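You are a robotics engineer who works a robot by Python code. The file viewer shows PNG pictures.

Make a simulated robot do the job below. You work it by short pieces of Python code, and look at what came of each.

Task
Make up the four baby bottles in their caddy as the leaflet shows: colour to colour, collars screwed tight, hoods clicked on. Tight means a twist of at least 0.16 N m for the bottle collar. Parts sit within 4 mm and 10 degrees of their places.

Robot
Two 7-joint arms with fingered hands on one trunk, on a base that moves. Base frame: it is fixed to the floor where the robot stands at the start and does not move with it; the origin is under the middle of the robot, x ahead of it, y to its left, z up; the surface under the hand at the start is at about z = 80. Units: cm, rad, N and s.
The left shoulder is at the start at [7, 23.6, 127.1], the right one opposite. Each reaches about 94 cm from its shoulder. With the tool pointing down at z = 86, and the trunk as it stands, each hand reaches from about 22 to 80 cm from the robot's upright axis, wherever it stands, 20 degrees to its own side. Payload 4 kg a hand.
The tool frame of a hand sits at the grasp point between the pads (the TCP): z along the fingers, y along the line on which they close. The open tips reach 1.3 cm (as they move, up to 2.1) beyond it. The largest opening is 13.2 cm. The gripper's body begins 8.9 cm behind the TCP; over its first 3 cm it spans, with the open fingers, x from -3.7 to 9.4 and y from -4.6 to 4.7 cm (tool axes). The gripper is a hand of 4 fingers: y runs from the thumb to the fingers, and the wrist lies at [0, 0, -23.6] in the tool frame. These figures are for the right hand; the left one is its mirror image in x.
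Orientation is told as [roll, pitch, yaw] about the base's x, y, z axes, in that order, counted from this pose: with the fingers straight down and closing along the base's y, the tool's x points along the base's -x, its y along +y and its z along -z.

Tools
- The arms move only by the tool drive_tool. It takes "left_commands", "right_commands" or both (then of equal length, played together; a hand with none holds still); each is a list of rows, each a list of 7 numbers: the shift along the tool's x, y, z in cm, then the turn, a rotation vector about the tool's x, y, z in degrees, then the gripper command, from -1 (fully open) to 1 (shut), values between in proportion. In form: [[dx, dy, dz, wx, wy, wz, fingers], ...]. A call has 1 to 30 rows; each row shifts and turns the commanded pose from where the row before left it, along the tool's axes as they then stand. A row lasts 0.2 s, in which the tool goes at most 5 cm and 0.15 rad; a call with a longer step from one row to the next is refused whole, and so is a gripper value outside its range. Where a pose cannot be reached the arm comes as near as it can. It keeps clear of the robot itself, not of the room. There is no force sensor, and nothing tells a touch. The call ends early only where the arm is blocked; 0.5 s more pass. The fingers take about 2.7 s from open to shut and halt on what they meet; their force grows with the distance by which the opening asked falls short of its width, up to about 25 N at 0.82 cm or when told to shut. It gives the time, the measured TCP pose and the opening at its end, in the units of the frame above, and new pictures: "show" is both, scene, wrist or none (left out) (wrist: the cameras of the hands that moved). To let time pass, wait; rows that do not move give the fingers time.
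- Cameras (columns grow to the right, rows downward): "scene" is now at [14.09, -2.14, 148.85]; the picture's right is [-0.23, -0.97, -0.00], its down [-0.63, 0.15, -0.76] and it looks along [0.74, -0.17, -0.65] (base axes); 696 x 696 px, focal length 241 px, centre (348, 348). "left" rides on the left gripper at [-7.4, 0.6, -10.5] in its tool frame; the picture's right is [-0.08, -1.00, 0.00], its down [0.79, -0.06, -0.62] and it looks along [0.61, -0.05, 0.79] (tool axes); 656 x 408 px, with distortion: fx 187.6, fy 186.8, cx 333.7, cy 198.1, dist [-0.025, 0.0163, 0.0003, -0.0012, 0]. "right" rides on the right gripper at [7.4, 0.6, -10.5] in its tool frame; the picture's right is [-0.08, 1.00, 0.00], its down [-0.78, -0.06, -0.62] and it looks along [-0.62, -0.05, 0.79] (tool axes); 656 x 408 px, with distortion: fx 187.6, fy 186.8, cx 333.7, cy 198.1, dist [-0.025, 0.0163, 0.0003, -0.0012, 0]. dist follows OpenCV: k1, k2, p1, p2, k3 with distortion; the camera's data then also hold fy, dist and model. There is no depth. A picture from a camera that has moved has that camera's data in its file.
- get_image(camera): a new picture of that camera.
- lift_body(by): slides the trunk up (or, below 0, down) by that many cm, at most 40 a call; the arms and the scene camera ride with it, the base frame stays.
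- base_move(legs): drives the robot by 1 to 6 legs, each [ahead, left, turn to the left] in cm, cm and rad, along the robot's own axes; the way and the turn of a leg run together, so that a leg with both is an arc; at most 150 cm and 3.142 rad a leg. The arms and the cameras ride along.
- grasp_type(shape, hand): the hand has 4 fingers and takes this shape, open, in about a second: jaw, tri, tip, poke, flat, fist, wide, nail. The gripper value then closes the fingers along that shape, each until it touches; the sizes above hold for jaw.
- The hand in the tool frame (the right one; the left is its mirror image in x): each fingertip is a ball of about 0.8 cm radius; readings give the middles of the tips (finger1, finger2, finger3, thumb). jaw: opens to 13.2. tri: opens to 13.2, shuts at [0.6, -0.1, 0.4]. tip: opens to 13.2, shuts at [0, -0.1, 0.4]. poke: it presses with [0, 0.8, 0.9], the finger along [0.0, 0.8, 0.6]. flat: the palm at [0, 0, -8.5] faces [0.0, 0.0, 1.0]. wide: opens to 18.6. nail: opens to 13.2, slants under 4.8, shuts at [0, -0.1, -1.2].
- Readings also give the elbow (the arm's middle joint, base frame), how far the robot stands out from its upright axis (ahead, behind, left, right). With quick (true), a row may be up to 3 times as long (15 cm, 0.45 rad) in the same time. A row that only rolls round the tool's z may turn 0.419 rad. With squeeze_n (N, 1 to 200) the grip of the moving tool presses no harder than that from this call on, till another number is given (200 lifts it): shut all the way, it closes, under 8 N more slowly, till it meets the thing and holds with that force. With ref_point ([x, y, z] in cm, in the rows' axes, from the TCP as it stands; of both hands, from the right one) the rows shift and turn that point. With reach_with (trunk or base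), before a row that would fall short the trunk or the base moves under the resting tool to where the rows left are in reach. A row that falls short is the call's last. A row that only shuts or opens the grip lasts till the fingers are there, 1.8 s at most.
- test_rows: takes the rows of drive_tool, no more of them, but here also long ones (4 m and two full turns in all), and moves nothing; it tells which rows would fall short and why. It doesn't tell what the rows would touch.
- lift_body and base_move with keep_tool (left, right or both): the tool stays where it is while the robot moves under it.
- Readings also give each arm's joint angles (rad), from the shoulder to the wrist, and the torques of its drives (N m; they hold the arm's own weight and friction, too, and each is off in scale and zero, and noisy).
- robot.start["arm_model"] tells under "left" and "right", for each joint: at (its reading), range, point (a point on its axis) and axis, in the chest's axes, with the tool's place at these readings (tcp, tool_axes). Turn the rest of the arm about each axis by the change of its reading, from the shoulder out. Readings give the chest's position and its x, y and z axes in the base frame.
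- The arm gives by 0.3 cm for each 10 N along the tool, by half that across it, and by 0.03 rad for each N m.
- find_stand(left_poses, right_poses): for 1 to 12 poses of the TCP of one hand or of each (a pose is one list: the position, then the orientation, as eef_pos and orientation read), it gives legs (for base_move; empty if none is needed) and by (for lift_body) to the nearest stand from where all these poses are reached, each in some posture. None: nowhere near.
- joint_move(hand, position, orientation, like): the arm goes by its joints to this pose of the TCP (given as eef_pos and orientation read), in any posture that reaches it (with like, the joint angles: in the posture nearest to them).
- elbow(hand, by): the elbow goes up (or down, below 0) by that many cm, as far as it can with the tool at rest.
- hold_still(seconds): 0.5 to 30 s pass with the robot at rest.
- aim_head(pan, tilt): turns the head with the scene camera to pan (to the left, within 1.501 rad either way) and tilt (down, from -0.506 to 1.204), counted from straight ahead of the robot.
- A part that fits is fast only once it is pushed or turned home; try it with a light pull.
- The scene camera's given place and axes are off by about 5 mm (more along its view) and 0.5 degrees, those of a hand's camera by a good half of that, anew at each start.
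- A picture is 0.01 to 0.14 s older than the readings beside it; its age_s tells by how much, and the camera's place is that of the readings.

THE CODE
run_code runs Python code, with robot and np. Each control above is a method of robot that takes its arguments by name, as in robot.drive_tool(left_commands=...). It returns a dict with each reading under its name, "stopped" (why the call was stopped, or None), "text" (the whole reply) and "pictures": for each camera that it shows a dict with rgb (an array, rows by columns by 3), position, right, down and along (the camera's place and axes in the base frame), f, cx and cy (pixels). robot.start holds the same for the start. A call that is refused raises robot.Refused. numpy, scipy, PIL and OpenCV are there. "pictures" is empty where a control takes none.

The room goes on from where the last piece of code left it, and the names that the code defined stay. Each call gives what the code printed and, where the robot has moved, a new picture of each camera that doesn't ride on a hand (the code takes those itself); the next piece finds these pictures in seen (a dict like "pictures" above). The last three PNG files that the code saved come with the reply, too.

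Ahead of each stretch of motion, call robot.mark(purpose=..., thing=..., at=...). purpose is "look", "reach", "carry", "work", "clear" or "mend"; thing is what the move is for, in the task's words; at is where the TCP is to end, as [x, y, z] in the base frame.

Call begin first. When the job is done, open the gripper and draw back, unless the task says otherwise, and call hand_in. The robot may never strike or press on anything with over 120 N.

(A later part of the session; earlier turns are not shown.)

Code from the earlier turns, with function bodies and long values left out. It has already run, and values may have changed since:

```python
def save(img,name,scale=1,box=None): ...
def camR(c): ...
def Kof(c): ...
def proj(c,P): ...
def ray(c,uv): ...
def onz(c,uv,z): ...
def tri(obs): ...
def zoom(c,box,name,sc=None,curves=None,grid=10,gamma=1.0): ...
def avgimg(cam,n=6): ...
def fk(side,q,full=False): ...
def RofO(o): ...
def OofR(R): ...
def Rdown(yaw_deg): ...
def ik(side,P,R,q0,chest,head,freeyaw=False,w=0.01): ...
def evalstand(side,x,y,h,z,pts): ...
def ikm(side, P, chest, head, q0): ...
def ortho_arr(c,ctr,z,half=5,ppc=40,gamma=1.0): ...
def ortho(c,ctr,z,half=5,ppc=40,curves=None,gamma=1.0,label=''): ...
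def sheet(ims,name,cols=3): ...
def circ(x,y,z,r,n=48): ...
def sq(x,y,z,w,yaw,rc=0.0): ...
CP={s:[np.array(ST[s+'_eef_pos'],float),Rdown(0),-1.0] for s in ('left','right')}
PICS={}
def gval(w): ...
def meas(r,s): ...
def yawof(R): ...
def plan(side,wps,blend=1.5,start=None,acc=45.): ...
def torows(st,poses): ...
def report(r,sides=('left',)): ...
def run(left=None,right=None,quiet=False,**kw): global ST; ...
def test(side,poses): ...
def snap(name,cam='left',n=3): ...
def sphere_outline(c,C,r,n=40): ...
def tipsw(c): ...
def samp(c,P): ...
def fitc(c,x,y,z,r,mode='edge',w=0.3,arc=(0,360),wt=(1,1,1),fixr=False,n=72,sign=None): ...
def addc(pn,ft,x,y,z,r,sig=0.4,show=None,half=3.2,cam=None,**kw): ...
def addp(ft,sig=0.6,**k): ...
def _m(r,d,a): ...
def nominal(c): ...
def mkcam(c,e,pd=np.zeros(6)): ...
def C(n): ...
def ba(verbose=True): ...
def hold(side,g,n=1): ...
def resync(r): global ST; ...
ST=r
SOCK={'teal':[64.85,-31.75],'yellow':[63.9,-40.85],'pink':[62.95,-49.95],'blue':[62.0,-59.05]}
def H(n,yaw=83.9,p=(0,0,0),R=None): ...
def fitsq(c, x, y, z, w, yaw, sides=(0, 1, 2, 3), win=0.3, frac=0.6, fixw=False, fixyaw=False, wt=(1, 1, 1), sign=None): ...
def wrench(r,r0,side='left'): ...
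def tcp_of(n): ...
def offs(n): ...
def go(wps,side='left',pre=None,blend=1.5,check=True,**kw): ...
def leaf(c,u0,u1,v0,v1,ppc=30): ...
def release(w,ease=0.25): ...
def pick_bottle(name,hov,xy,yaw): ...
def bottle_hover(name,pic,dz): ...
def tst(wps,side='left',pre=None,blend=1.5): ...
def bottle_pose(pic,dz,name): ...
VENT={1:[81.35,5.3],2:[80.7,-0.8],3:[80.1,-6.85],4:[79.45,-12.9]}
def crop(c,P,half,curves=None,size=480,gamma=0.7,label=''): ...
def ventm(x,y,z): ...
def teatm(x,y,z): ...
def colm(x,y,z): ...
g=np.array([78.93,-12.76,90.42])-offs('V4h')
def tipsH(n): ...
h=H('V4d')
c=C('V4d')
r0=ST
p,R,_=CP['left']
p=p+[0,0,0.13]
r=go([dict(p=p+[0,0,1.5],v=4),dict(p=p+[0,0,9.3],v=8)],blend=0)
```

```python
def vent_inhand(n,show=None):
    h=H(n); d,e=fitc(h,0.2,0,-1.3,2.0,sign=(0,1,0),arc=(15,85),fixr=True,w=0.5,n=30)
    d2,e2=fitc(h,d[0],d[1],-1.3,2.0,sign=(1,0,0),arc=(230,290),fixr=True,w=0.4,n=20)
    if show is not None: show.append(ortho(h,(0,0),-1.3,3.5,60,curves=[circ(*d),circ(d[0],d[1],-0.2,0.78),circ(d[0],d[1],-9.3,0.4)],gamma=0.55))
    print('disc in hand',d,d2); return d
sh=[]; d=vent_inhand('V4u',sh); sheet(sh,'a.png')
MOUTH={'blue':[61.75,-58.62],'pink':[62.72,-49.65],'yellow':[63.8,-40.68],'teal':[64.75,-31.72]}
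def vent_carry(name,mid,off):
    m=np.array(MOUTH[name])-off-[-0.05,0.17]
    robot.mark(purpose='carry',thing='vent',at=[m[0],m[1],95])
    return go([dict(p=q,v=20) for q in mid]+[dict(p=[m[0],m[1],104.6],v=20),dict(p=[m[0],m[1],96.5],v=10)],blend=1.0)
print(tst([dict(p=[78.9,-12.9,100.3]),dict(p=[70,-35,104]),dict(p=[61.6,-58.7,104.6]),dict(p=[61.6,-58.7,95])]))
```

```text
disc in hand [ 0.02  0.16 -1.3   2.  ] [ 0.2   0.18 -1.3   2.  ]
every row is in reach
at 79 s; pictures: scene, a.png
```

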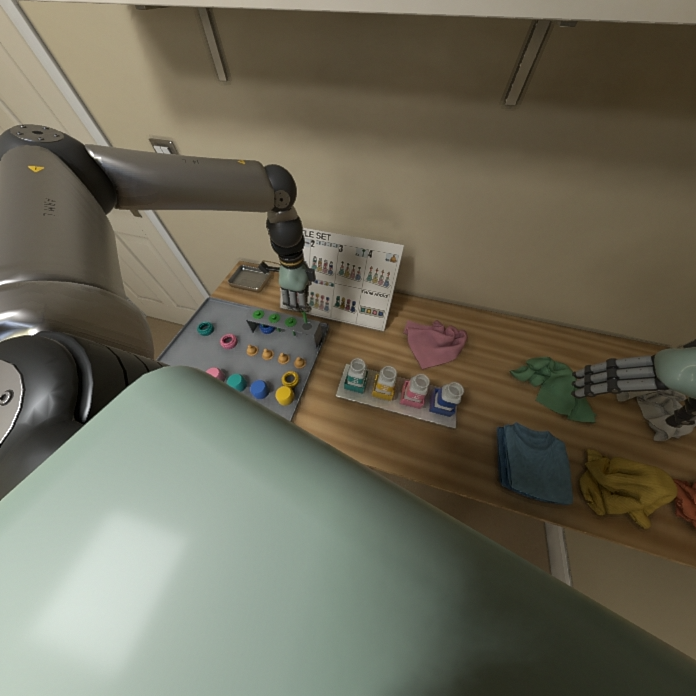

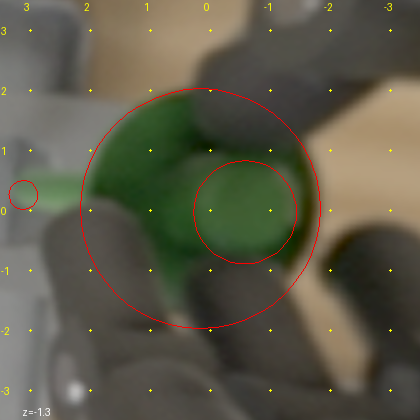

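```python
r=vent_carry('blue',[[78.6,-14,100.6],[70,-35,104]],np.array([0.1,0.12]))
def vent_check(n,name):
    snap(n); c=C(n); t=tcp_of(n); print('tcp',t,'offs',offs(n))
    m,e=fitc(c,*MOUTH[name],93.4,1.86,mode='ridge',arc=(10,150),fixr=True,w=0.45,n=40)
    d,e2=fitc(c,t[0]+0.1,t[1]+0.12,t[2]-1.3,2.0,sign=(0,1,0),arc=(15,85),fixr=True,w=0.45,n=30)
    print('mouth',m,e,'disc',d,e2)
    sheet([ortho(c,m[:2],93.4,3.5,80,curves=[circ(*m)],gamma=0.55),ortho(c,m[:2],d[2],3.5,80,curves=[circ(*d),circ(d[0],d[1],d[2]+1.1,0.78)],gamma=0.55)],'a.png')
    return m,d
m,d=vent_check('Vb','blue'); snap('R10','right')
crop(C('R10'),MOUTH['blue']+[94],4,[circ(*m),circ(*d)],size=700).save('b.png')
```

```text
left t 83.6 pos [ 61.66 -58.82  96.52] yaw 84.1 err [-0.04  0.09  0.02] [-0.24 -0.09  0.05] w 1.03 stop None
   q [1.716, -0.133, -2.004, 1.428, -1.136, 0.197, 0.236] tq [23.21, 2.8, 7.56, -1.38, 0.02, -0.25, 0.15] chest z 135.17 elbow [63.34, -32.15, 138.84]
tcp [ 61.69 -58.78  96.48] offs [-0.01  0.13 -0.02]
mouth [ 61.82 -58.6   93.4    1.86] 0.024383833315128278 disc [ 61.76 -58.69  95.18   2.  ] 0.011634298076052874
at 84 s; pictures: scene, a.png, b.png
```

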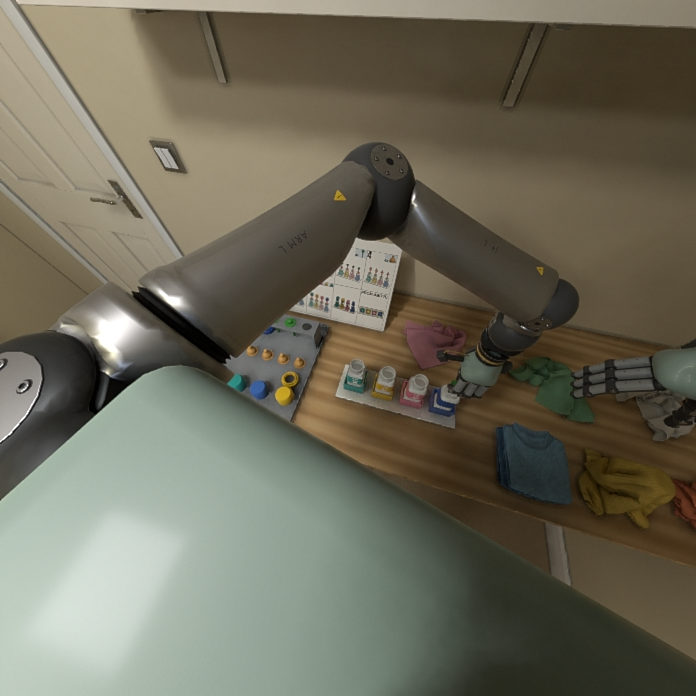

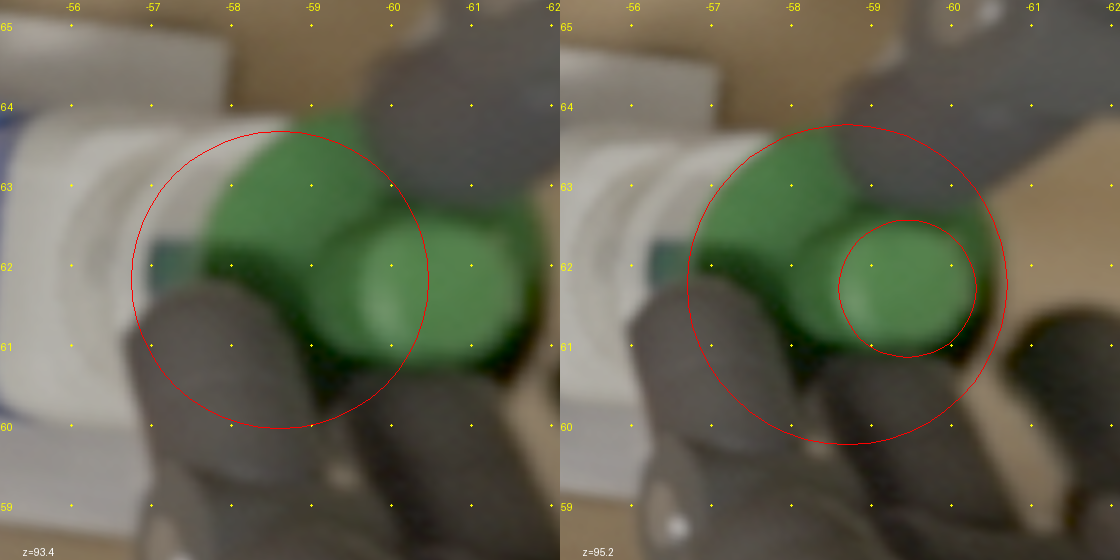

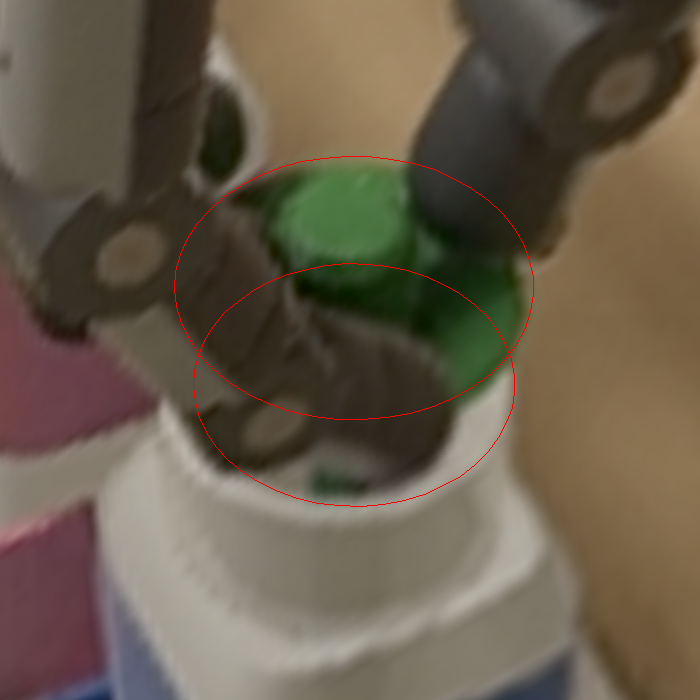

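```python
p=CP['left'][0]+np.r_[(m-d)[:2]*0.7,0]
r0=ST
r=go([dict(p=[p[0],p[1],94.75],v=2.5)]); print(wrench(r,r0),r['left_fingertips'])
snap('Vb2'); snap('R11','right'); t=tcp_of('Vb2'); print(t)
sheet([crop(C('Vb2'),MOUTH['blue']+[93.6],3.5,size=600),crop(C('R11'),MOUTH['blue']+[93.6],3.5,size=600)],'a.png')
```

```text
left t 84.9 pos [ 61.64 -58.71  94.98] yaw 84.1 err [-0.1   0.14  0.23] [-0.3  -0.08  0.05] w 1.07 stop None
   q [1.686, -0.141, -2.023, 1.405, -1.119, 0.182, 0.223] tq [20.42, 1.89, 7.0, -1.43, 0.01, -0.13, 0.15] chest z 135.18 elbow [62.99, -32.17, 137.68]
[-0.25 -1.48 -4.41  0.45  0.04  0.01] [[-2.28, 0.74, 0.5], [-0.03, 1.32, 0.45], [2.29, 0.56, 0.57], [-0.05, -1.96, 0.45]]
[ 61.66 -58.7   94.97]
at 85 s; pictures: scene, a.png
```

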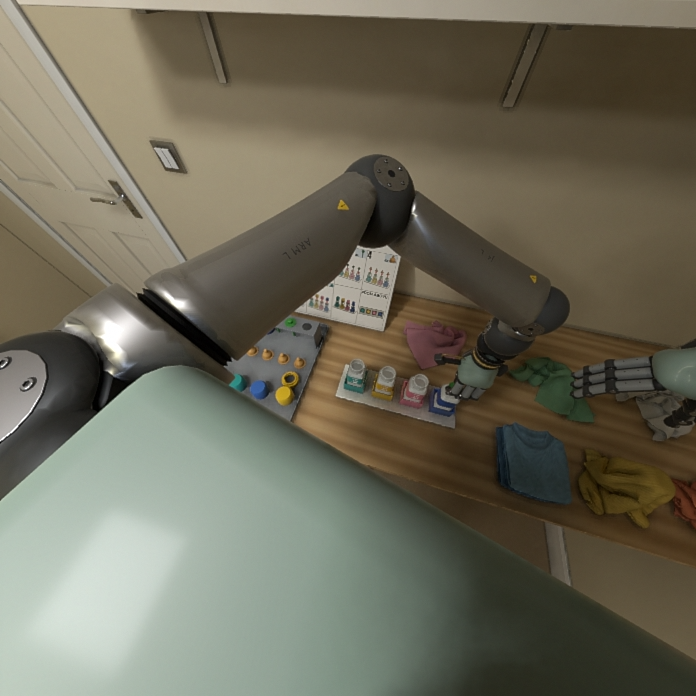

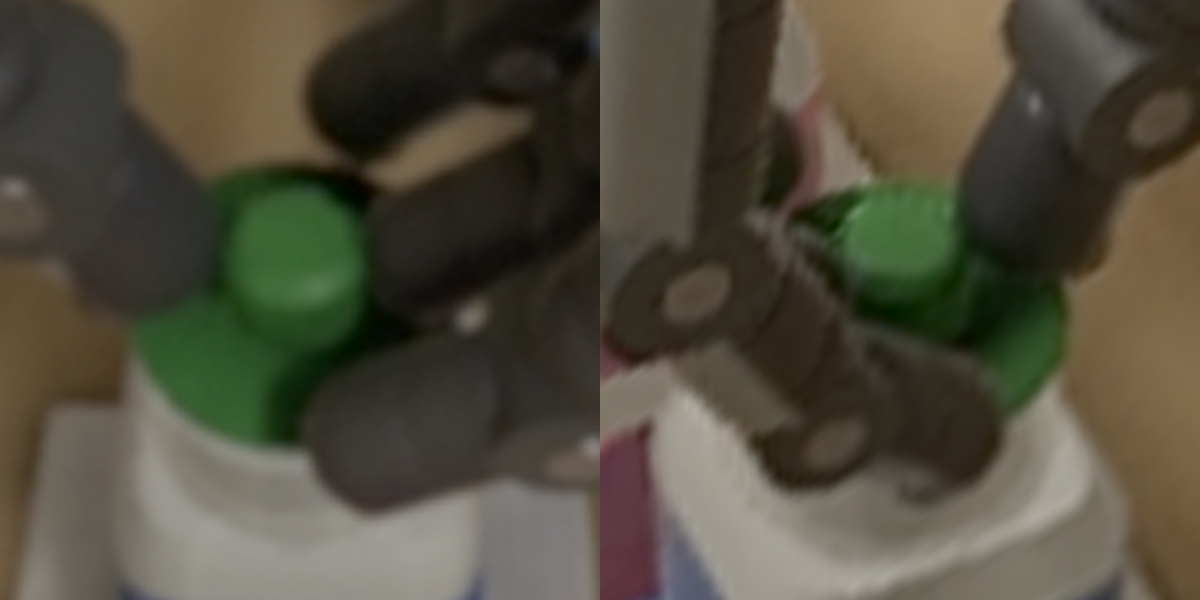

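```python
VENT[3]=[79.62,-6.84]; VENT[2]=[80.28,-0.88]; VENT[1]=[80.95,5.07]
def to_vent(k):
    robot.mark(purpose='reach',thing='vent',at=VENT[k]+[90.4])
    p=CP['left'][0]; v=VENT[k]
    r=go([dict(p=[p[0],p[1],98.3],v=12),dict(p=[v[0]-2,v[1]-5,96.5],v=22),dict(p=[v[0]-0.03,v[1]-0.12,92.8],v=12)],pre=release(2.8,0.22),blend=1.2)
    n='V%dh'%k; snap(n); sh=[]
    d=addc(n,'vent%d'%k,*v,89.05,2.0,show=sh,cam=C(n),sign=(0,1,0),w=0.4,half=3,sig=0.6); print('offs',offs(n))
    return d,sh
d,sh=to_vent(3); snap('R12','right'); snap('S9','scene')
sh=[sh[0].resize((500,500)),crop(C('R12'),MOUTH['blue']+[93.6],3.5,size=500),crop(C('S9'),MOUTH['blue']+[93.6],3.5,size=500)]; sheet(sh,'a.png')
```

```text
left t 90.6 pos [79.47 -6.69 92.61] yaw 84.1 err [-0.12  0.27 -0.19] [-0.3  -0.08  0.05] w 2.81 stop None
   q [1.775, 1.143, -2.211, 1.672, -1.103, 0.04, -0.829] tq [17.0, -2.23, 8.14, -1.22, -0.08, -0.11, 0.22] chest z 135.11 elbow [59.17, 9.39, 136.3]
V3h vent3 [79.63 -6.84 89.05  2.01] 0.011
offs [-0.17  0.2  -0.1 ]
at 91 s; pictures: scene, a.png
```

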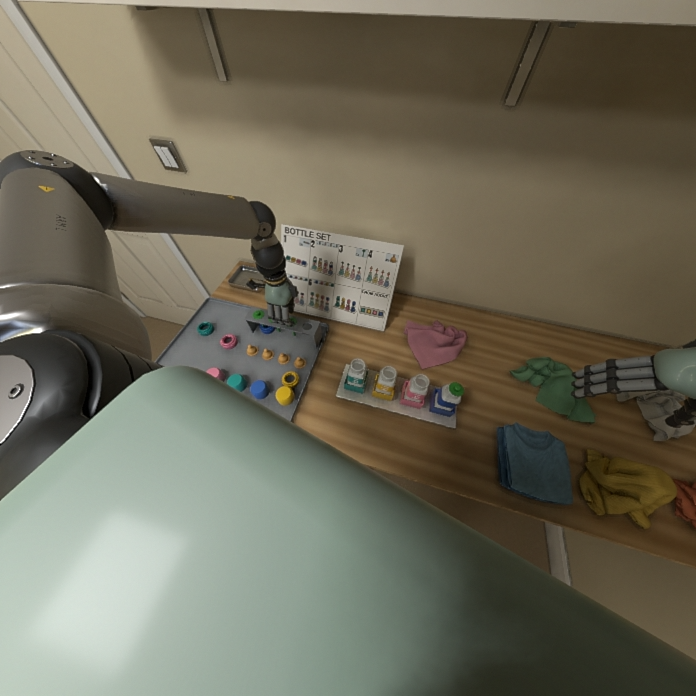

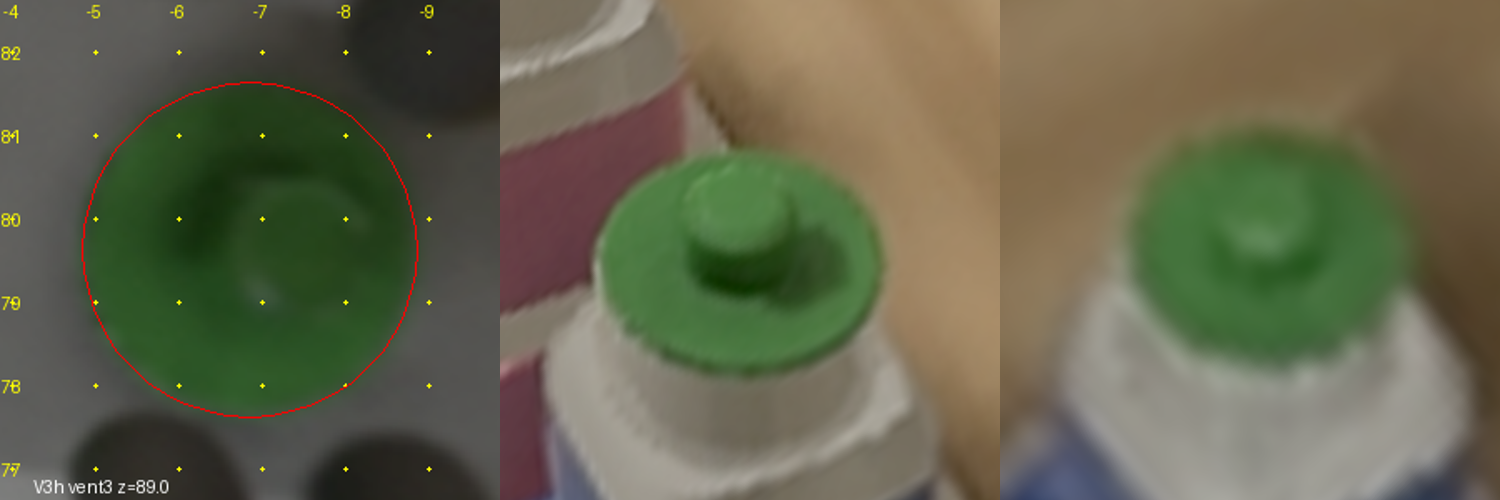

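```python
def pick_vent(k,d):
    n='V%dh'%k; o=offs(n); o[2]=(o[2]-0.11)/2
    g=np.array([d[0]-0.08,d[1],90.34])-o
    pp=plan('left',[dict(p=g,v=4,g=gval(2.4))])
    r=run(left=pp+[(pp[-1][0],pp[-1][1],1.0)],squeeze_n=6); print(r['left_fingertips'])
    robot.mark(purpose='carry',thing='vent',at=[g[0],g[1],99.7])
    r=go([dict(p=g+[0,0,1.5],v=4),dict(p=g+[0,0,9.3],v=9)],blend=0); print(r['left_fingertips'])
    snap('V%du'%k); sh=[]; dd=vent_inhand('V%du'%k,sh); sheet(sh,'b.png')
    tp=r['left_fingertips']; assert tp[1][1]-tp[3][1]>2.9
    return dd
dd=pick_vent(3,d)
p=CP['left'][0]
r=vent_carry('pink',[[p[0]-0.3,p[1]-1.2,100.6],[71,-28,104]],dd[:2])
m,d=vent_check('Vp','pink')
```

```text
left t 92.8 pos [79.79 -6.88 90.45] yaw 84.2 err [0.08 0.16 0.01] [-0.35 -0.02  0.17] w 1.18 stop None
   q [1.714, 1.112, -2.213, 1.628, -1.049, 0.038, -0.834] tq [16.86, -1.53, 7.93, -1.0, 0.34, -0.25, 0.19] chest z 135.05 elbow [60.16, 8.82, 135.65]
[[-2.3, 0.95, 0.62], [0.0, 1.44, 0.43], [2.25, 0.78, 0.51], [0.02, -1.9, 0.45]]
left t 94.8 pos [79.64 -6.92 99.52] yaw 84.2 err [-0.07  0.12 -0.22] [-0.29 -0.03  0.17] w 0.84 stop None
   q [1.895, 1.189, -2.129, 1.726, -1.292, 0.08, -0.824] tq [16.79, -3.52, 8.84, -0.99, -0.12, -0.23, 0.21] chest z 135.01 elbow [58.03, 10.79, 138.14]
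[[-2.35, 0.66, 0.42], [0.0, 1.44, 0.43], [2.29, 0.73, 0.43], [0.05, -1.68, 0.3]]
disc in hand [-0.07  0.17 -1.3   2.  ] [ 0.05  0.17 -1.3   2.  ]
left t 99.4 pos [ 62.69 -49.8   96.23] yaw 84.2 err [-0.15  0.19 -0.27] [-0.24 -0.09  0.23] w 0.88 stop None
   q [1.728, 0.12, -2.0, 1.73, -1.136, 0.086, 0.255] tq [21.88, 2.46, 8.58, -0.75, 0.07, -0.22, 0.14] chest z 135.12 elbow [66.63, -23.85, 139.49]
tcp [ 62.7  -49.84  96.24] offs [-0.14  0.15 -0.26]
mouth [ 62.67 -49.57  93.4    1.86] 0.015010437399118226 disc [ 62.68 -49.71  94.94   2.  ] 0.0063563284257401875
at 99 s; pictures: scene, b.png, a.png
```

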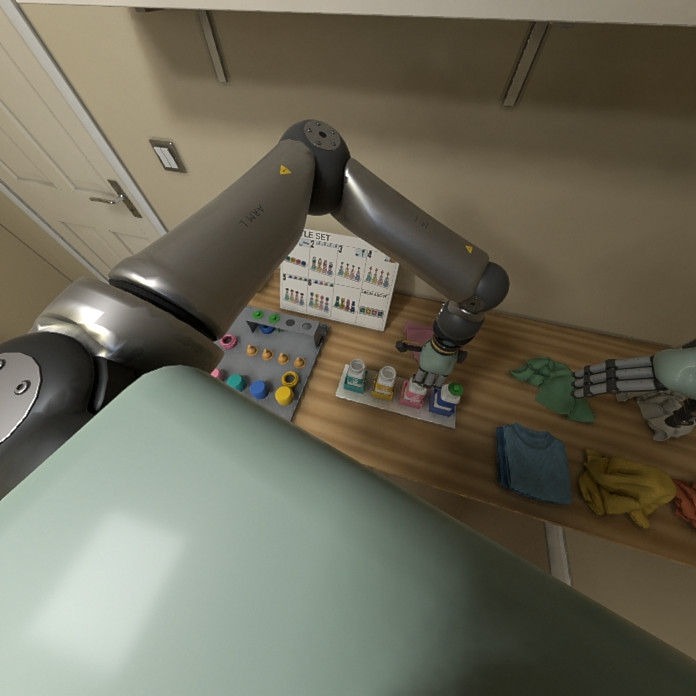

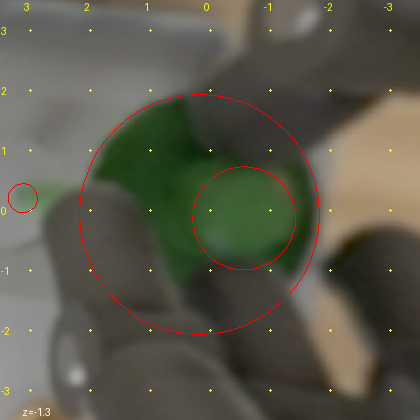

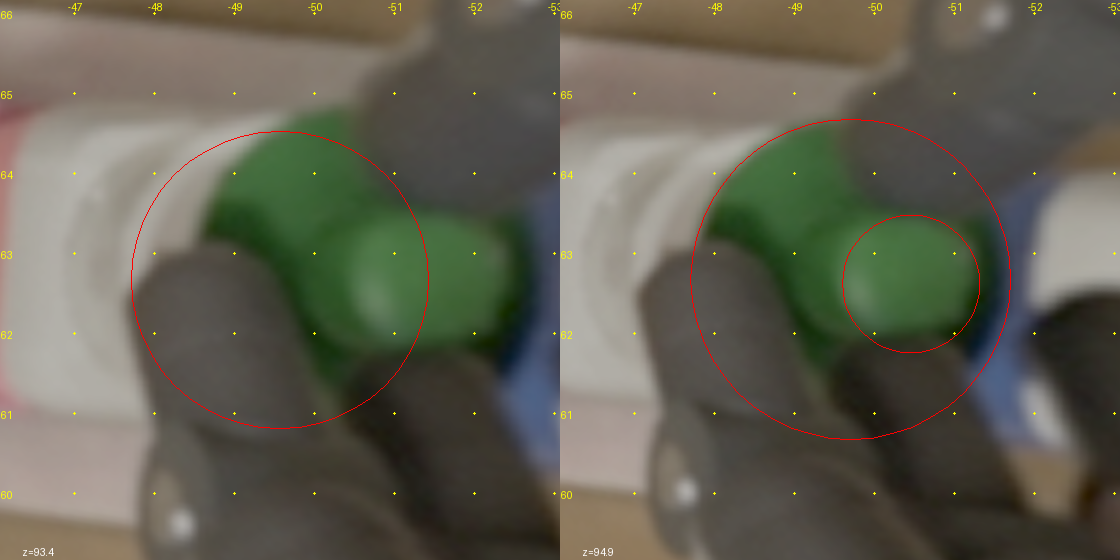

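```python
def seat_vent(n,m,d):
    p=CP['left'][0]+np.r_[(m-d)[:2]*0.8-[0.03,0],0]; r0=ST
    z=94.76-(offs(n)[2]-0.1)/2
    r=go([dict(p=[p[0],p[1],z],v=2.5)]); w=wrench(r,r0); print('seat',w)
    return r,w
r,w=seat_vent('Vp',m,d)
assert abs(r['left_eef_pos'][2]-94.97)<0.25
d,sh=to_vent(2); snap('R13','right'); snap('S10','scene')
sh=[sh[0].resize((500,500)),crop(C('R13'),MOUTH['pink']+[93.6],3.5,size=500),crop(C('S10'),MOUTH['pink']+[93.6],3.5,size=500)]; sheet(sh,'a.png')
```

```text
left t 100.5 pos [ 62.83 -49.69  95.01] yaw 84.2 err [0.02 0.19 0.07] [-0.24 -0.09  0.17] w 0.89 stop None
   q [1.705, 0.119, -2.016, 1.717, -1.122, 0.065, 0.243] tq [21.93, 2.28, 7.66, -0.54, -0.14, -0.16, 0.2] chest z 135.12 elbow [66.81, -23.99, 138.12]
seat [-0.21  0.75 -1.16  0.01 -0.06  0.06]
left t 106.4 pos [80.26 -0.91 92.64] yaw 84.2 err [ 0.01  0.09 -0.16] [-0.29 -0.03  0.22] w 2.84 stop None
   q [1.768, 1.234, -2.192, 1.578, -1.129, 0.065, -1.002] tq [16.61, -1.49, 8.36, -0.54, -0.13, -0.15, 0.2] chest z 134.96 elbow [57.39, 11.76, 135.95]
V2h vent2 [80.34 -0.97 89.05  2.  ] 0.011
offs [ 0.03  0.11 -0.12]
at 106 s; pictures: scene, a.png
```

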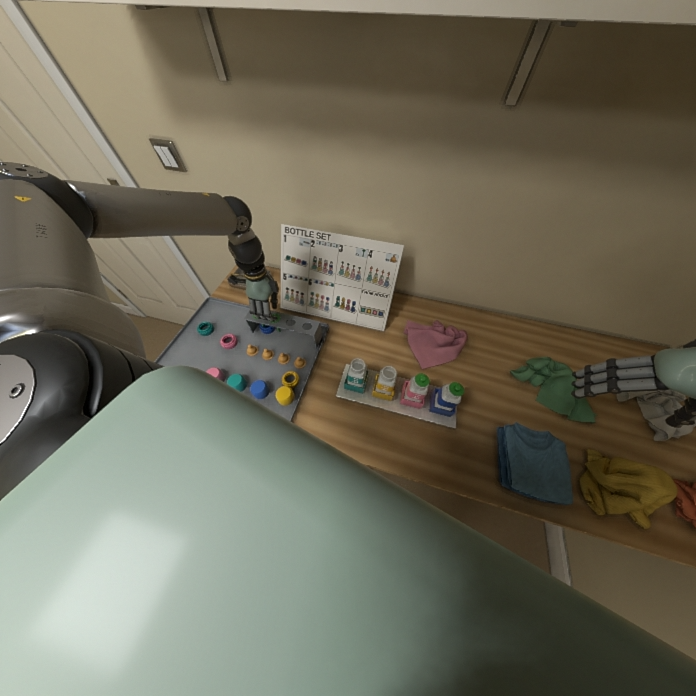

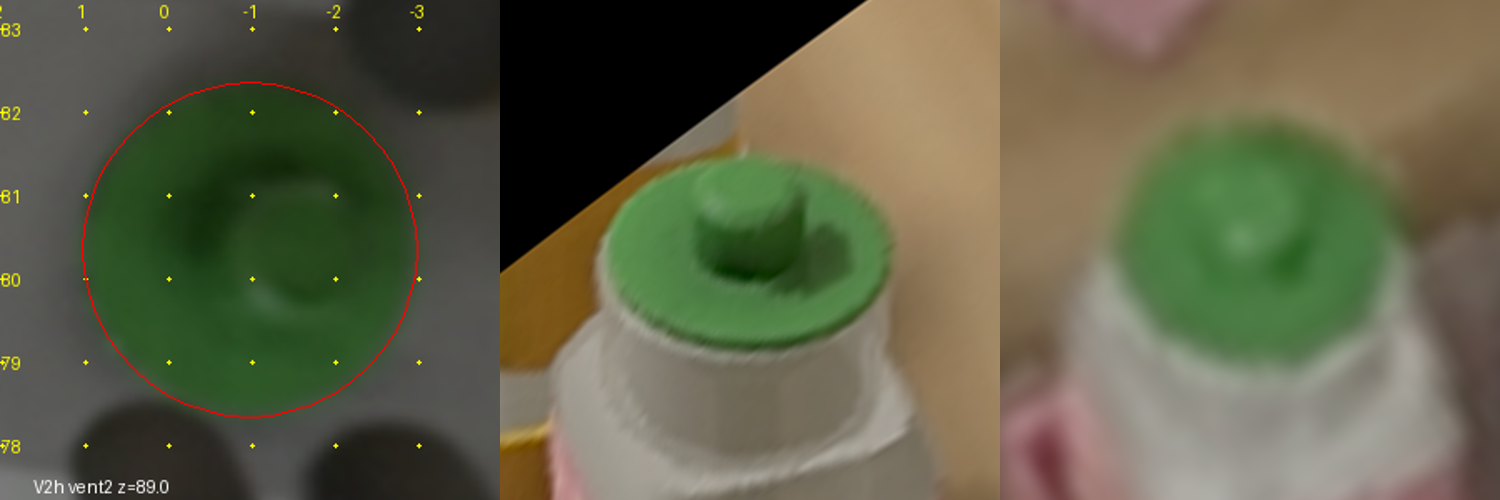

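```python
def stereo_circle(pics,x,y,z,r,**kw):
    ob=[]
    for n in pics:
        v,e=fitc(C(n),x,y,z,r,**kw); ob.append((C(n),proj(C(n),v[:3])[0])); print('   ',n,v,'%.3f'%e)
    return tri(ob)
for k in ('blue','pink'):
    print(k,'mouth',stereo_circle(['R9','S8'],*MOUTH[k],93.4,1.86,mode='ridge'))
    print(k,'vent',stereo_circle(['R13','S10'],*MOUTH[k],93.6,2.0,sign=(0,1,0),w=0.4))
sheet([crop(C(n),MOUTH[k]+[93.4],3,size=500,gamma=0.9) for k in ('blue','pink') for n in ('R9','R13')],'a.png',2)
```

```text
R9 [ 61.63 -58.56  93.4    1.88] 0.012
    S8 [ 61.62 -58.71  93.4    1.87] 0.020
blue mouth (array([ 61.56, -58.66,  93.53]), [[-0.0, -0.1], [0.0, -0.0]])
    R13 [ 61.54 -58.64  93.6    2.03] 0.022
    S10 [ 61.63 -58.85  93.6    1.94] 0.013
blue vent (array([ 61.5 , -58.76,  93.79]), [[0.1, 0.3], [-0.0, 0.1]])
    R9 [ 62.64 -49.63  93.4    1.88] 0.019
    S8 [ 62.66 -49.76  93.4    1.88] 0.021
pink mouth (array([ 62.6 , -49.74,  93.5 ]), [[0.0, 0.0], [-0.0, 0.0]])
    R13 [ 62.7  -49.61  93.6    2.04] 0.021
    S10 [ 62.79 -49.79  93.6    1.94] 0.023
pink vent (array([ 62.67, -49.75,  93.75]), [[0.0, 0.4], [-0.0, 0.2]])
at 106 s; pictures: a.png
```

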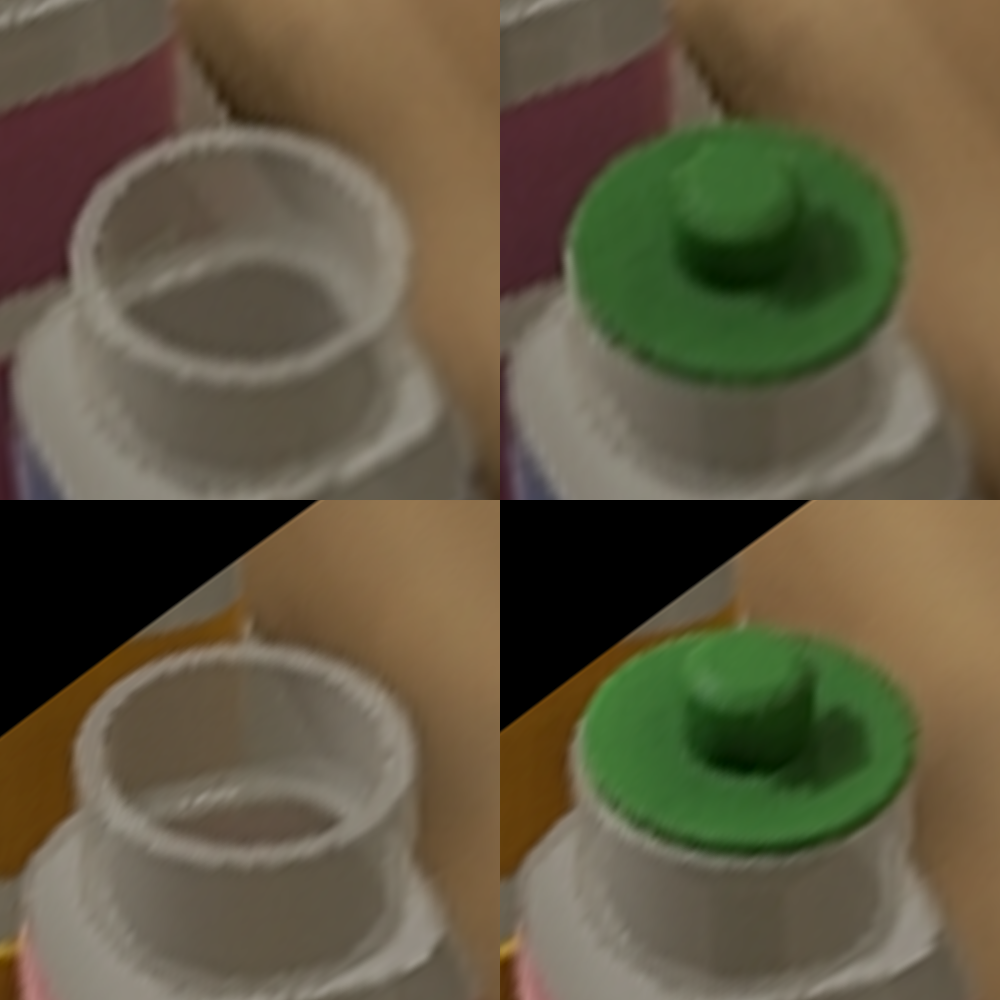

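```python
dd=pick_vent(2,d)
p=CP['left'][0]
r=vent_carry('yellow',[[p[0]-0.3,p[1]-1.2,100.6],[72,-22,102.5]],dd[:2]+[0.08,0])
m,d=vent_check('Vy','yellow')
```

```text
left t 108.6 pos [80.43 -0.97 90.44] yaw 84.2 err [ 0.19  0.11 -0.02] [-0.34  0.09  0.17] w 1.28 stop None
   q [1.707, 1.208, -2.196, 1.548, -1.07, 0.063, -1.0] tq [16.01, -0.66, 7.51, -0.5, 0.06, -0.24, 0.22] chest z 134.96 elbow [57.84, 11.27, 134.92]
[[-2.3, 1.06, 0.51], [0.04, 1.34, 0.49], [2.33, 0.78, 0.5], [0.03, -1.88, 0.46]]
left t 110.5 pos [80.14 -0.93 99.57] yaw 84.0 err [-0.1   0.15 -0.19] [-0.3  -0.14 -0.  ] w 0.0 stop None
   q [1.888, 1.288, -2.1, 1.641, -1.335, 0.075, -1.002] tq [16.1, -3.41, 9.04, -0.64, -0.13, -0.27, 0.2] chest z 134.96 elbow [55.76, 12.89, 137.1]
[[-2.29, 0.07, 0.38], [0.01, 0.53, 0.54], [2.34, 0.04, 0.47], [-0.01, -0.8, 0.24]]
disc in hand [ 0.29 -0.47 -1.3   2.  ] [ 1.94 -1.15 -1.3   2.  ]
Traceback (most recent call last):
  File "code55", line 2, in <module>
    dd=pick_vent(2,d)
  File "code52", line 10, in pick_vent
    tp=r['left_fingertips']; assert tp[1][1]-tp[3][1]>2.9
                                    ^^^^^^^^^^^^^^^^^^^^^
AssertionError
at 110 s; pictures: scene, b.png
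```

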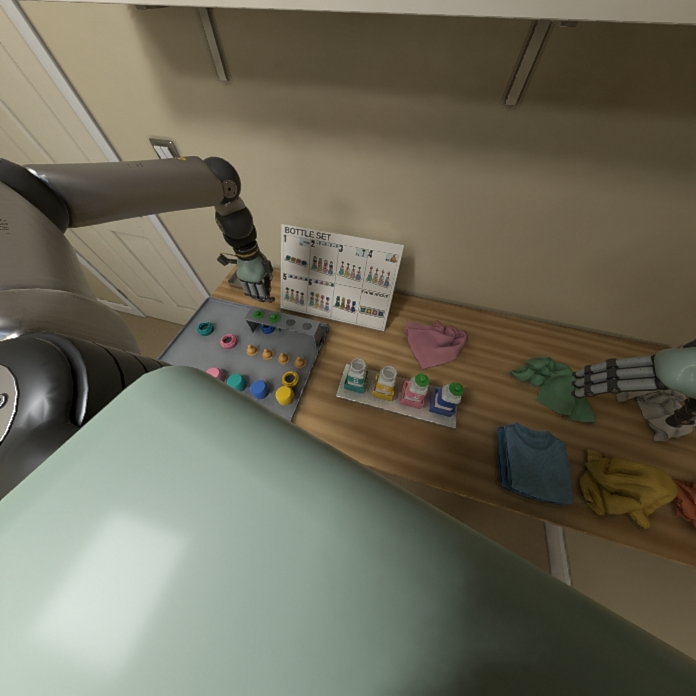

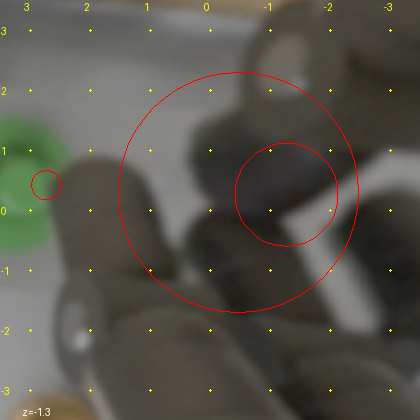

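```python
robot.mark(purpose='mend',thing='vent',at=VENT[2]+[90.4])
zoom(C('V2u'),(260,40,420,220),'a.png',gamma=0.6)
r=robot.grasp_type(shape='nail',hand='left'); ST=r; CP['left'][2]=-1.0; print(r['text'])
c=snap('N0'); save(c['rgb'],'b.png',2)
```

```text
time: 111.4
left_eef_pos: [80.11, -0.91, 99.56]
left_orientation: [0.001, 0.005, 1.47]
left_width: 13.13
left_shape: nail
left_fingertips: [[-2.4, 9.28, -0.47], [0.03, 6.93, 0.69], [2.33, 9.26, -0.51], [-0.02, -6.95, 0.58]]
left_joint angles: [1.888, 1.288, -2.1, 1.641, -1.335, 0.073, -1.002]
left_joint torques: [15.39, -4.45, 8.94, -0.97, -0.06, -0.12, 0.2]
left_elbow: [55.76, 12.89, 137.1]
right_eef_pos: [55.68, -81.77, 111.23]
right_orientation: [0.001, 0.003, -0.333]
right_width: 13.18
right_shape: jaw
right_fingertips: [[2.23, 7.4, 0.43], [0.03, 7.43, 0.49], [-2.34, 7.49, 0.45], [0.03, -7.48, 0.33]]
right_joint angles: [-0.675, 2.4, 0.503, 1.927, -1.011, 0.452, 0.97]
right_joint torques: [15.33, 5.8, 7.37, -3.93, -0.01, -0.16, 0.0]
right_elbow: [28.6, -85.41, 153.93]
trunk travel left (down, up): [-83.0, 11.0]
robot x, y, heading: [19.25, -33.7, -0.331]
stands out: [55.6, 28.8, 63.2, 54.2]
chest position: [19.67, -33.88, 134.96]
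chest axes: [[0.9451, -0.3267, -0.0031], [0.3267, 0.9451, -0.0007], [0.0031, -0.0004, 1.0]]
head pan, tilt: [0.497, 1.0]
at 111 s; pictures: scene, a.png, b.png
```

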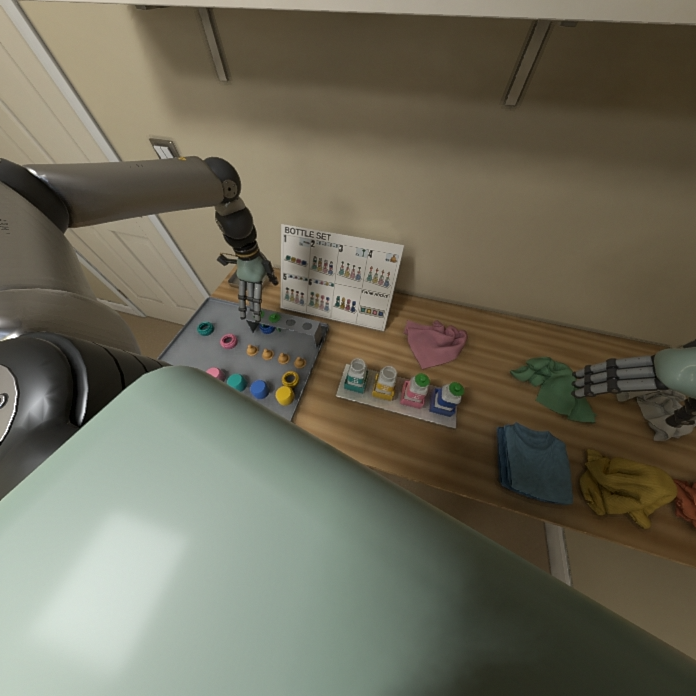

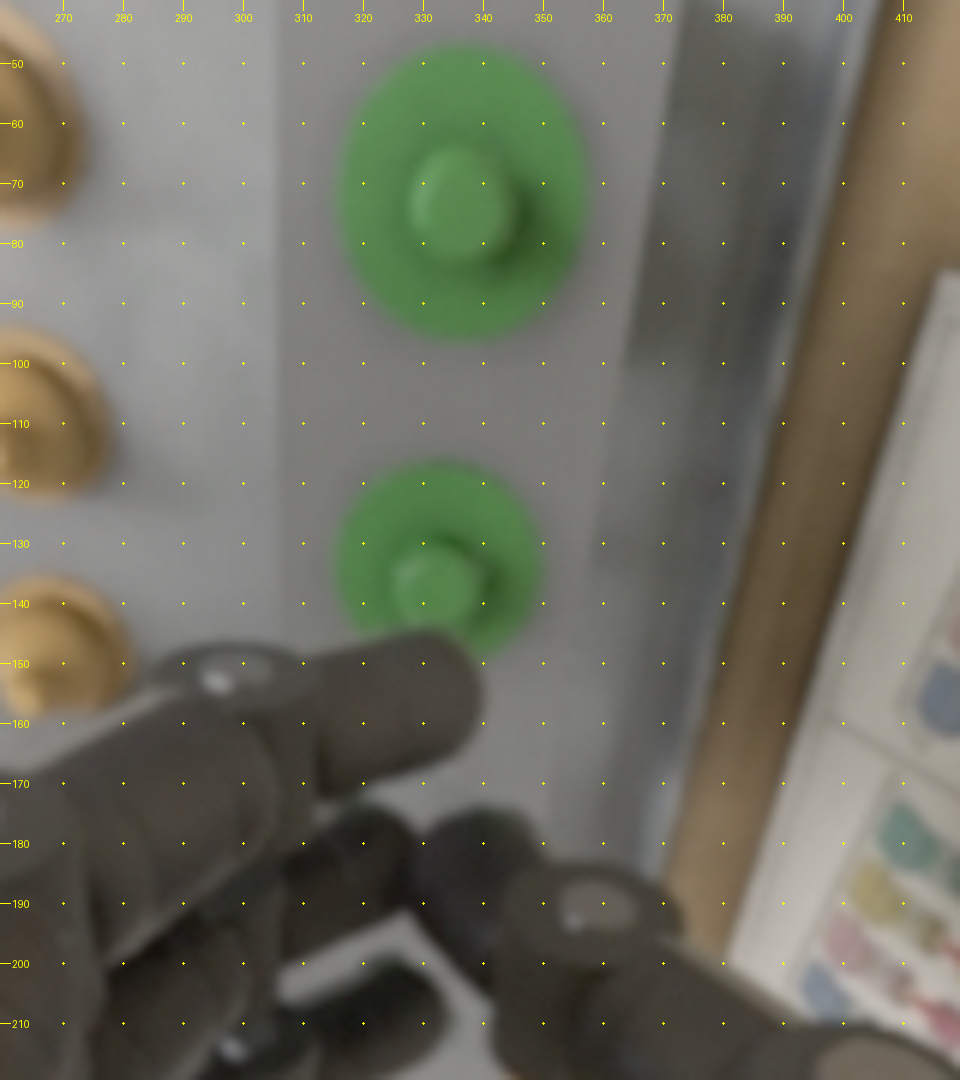

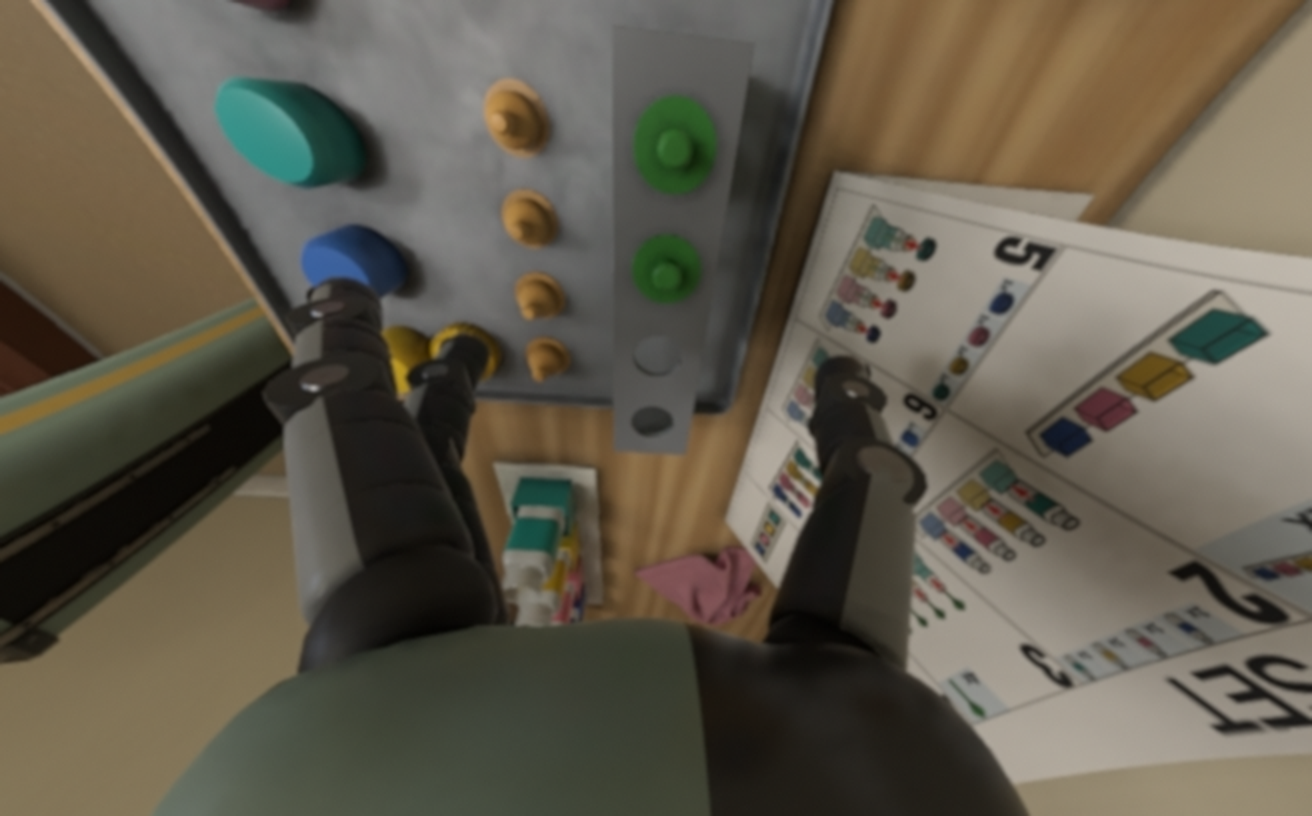

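```python
v=VENT[2]
pp=plan('left',[dict(p=[v[0],v[1]-0.15,92.3],v=5,g=gval(2.7))])
r=run(left=pp+[pp[-1]]); print(r['left_fingertips'])
n='V2h'; snap(n); sh=[]
d=addc(n,None,*v,89.05,2.0,show=sh,cam=C(n),sign=(0,1,0),w=0.4,half=3,sig=0.6); print('offs',offs(n))
h=H(n); zoom(h,(250,110,420,250),'a.png',curves=[sphere_outline(h,t,0.8) for t in tipsH(n)],gamma=0.55)
snap('S11','scene'); crop(C('S11'),[80,-1,93],9,size=600).save('b.png')
```

```text
left t 114.5 pos [80.28 -0.86 92.2 ] yaw 84.1 err [ 0.    0.17 -0.1 ] [-0.35 -0.02  0.11] w 2.96 stop None
   q [1.709, 1.237, -2.126, 1.566, -1.14, 0.049, -1.014] tq [16.25, -0.75, 8.47, -0.52, -0.09, -0.16, 0.16] chest z 134.96 elbow [57.09, 11.5, 135.4]
[[-2.24, 10.11, -1.11], [-0.02, 2.1, -1.21], [2.27, 10.04, -1.05], [0.05, -2.34, -1.3]]
V2h None [80.36 -0.87 89.05  2.  ] 0.011
offs [-0.07  0.2  -0.13]
at 114 s; pictures: scene, a.png, b.png
```

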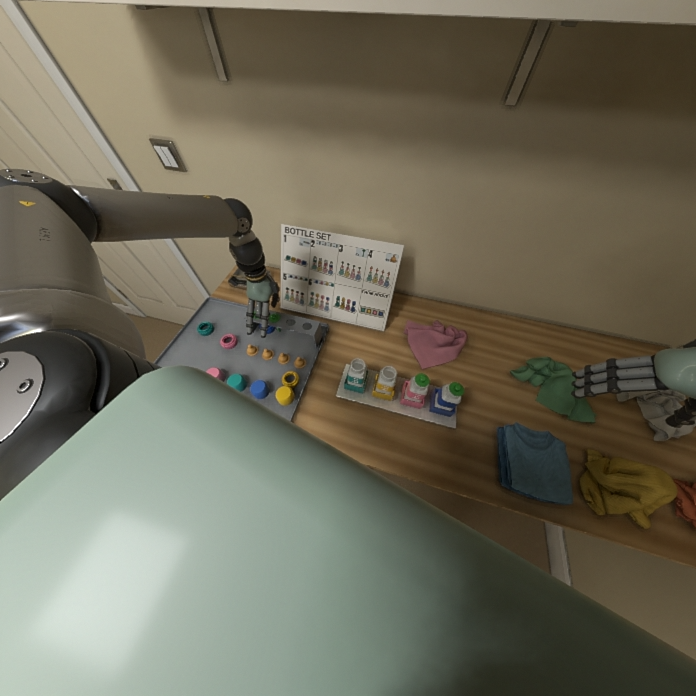

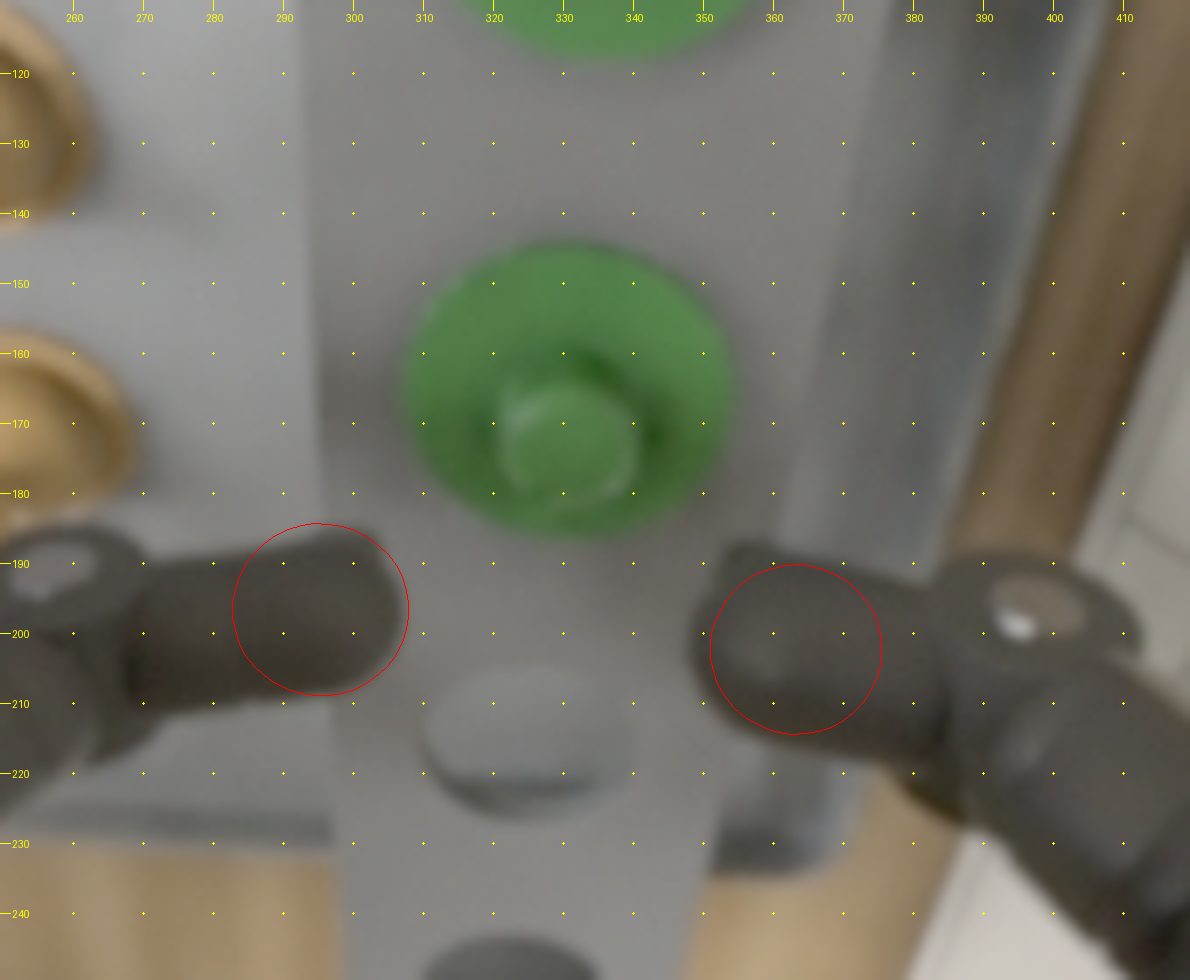

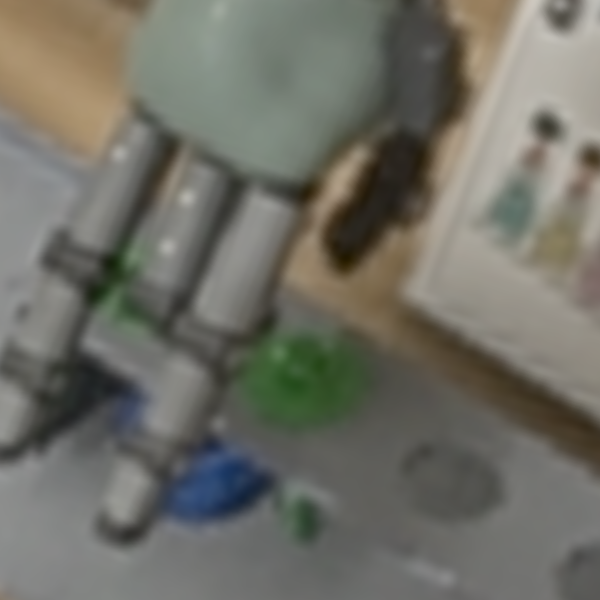

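```python
robot.mark(purpose='mend',thing='vent',at=VENT[2]+[90.3])
r=robot.grasp_type(shape='tip',hand='left'); ST=r; CP['left'][2]=-1.0; print(r['left_fingertips'],r['left_eef_pos'])
g=np.array([d[0]-0.12,d[1],90.18])-offs('V2h'); print(g)
r0=r
p,R,_=CP['left']
r=run(left=[(p,R,gval(4.0))]+plan('left',[dict(p=g,v=3,g=gval(2.5))],start=(p,R,gval(4.0)))); print(r['left_fingertips'],wrench(r,r0))
n='V2d'; snap(n); h=H(n); zoom(h,(260,130,410,240),'a.png',curves=[sphere_outline(h,t,0.8) for t in tipsH(n)],gamma=0.55)
```

```text
[[-2.32, 10.31, -1.19], [0.01, 7.35, 0.53], [2.24, 10.35, -1.22], [0.02, -7.23, 0.43]] [80.29, -0.86, 92.2]
[80.31 -1.08 90.31]
left t 118.9 pos [80.16 -0.9  90.36] yaw 84.2 err [-0.15  0.18  0.05] [-0.28  0.03  0.17] w 2.56 stop None
   q [1.686, 1.21, -2.176, 1.545, -1.068, 0.056, -1.004] tq [16.24, -0.81, 8.29, -1.03, 0.53, -0.48, 0.16] chest z 135.13 elbow [57.9, 11.21, 134.97]
[[-2.32, 10.03, -1.06], [-0.02, 1.74, 0.49], [2.28, 9.77, -0.78], [-0.02, -2.27, 0.37]] [ 1.74  0.37 -2.63 -0.19 -0.19  0.01]
at 119 s; pictures: scene, a.png
```

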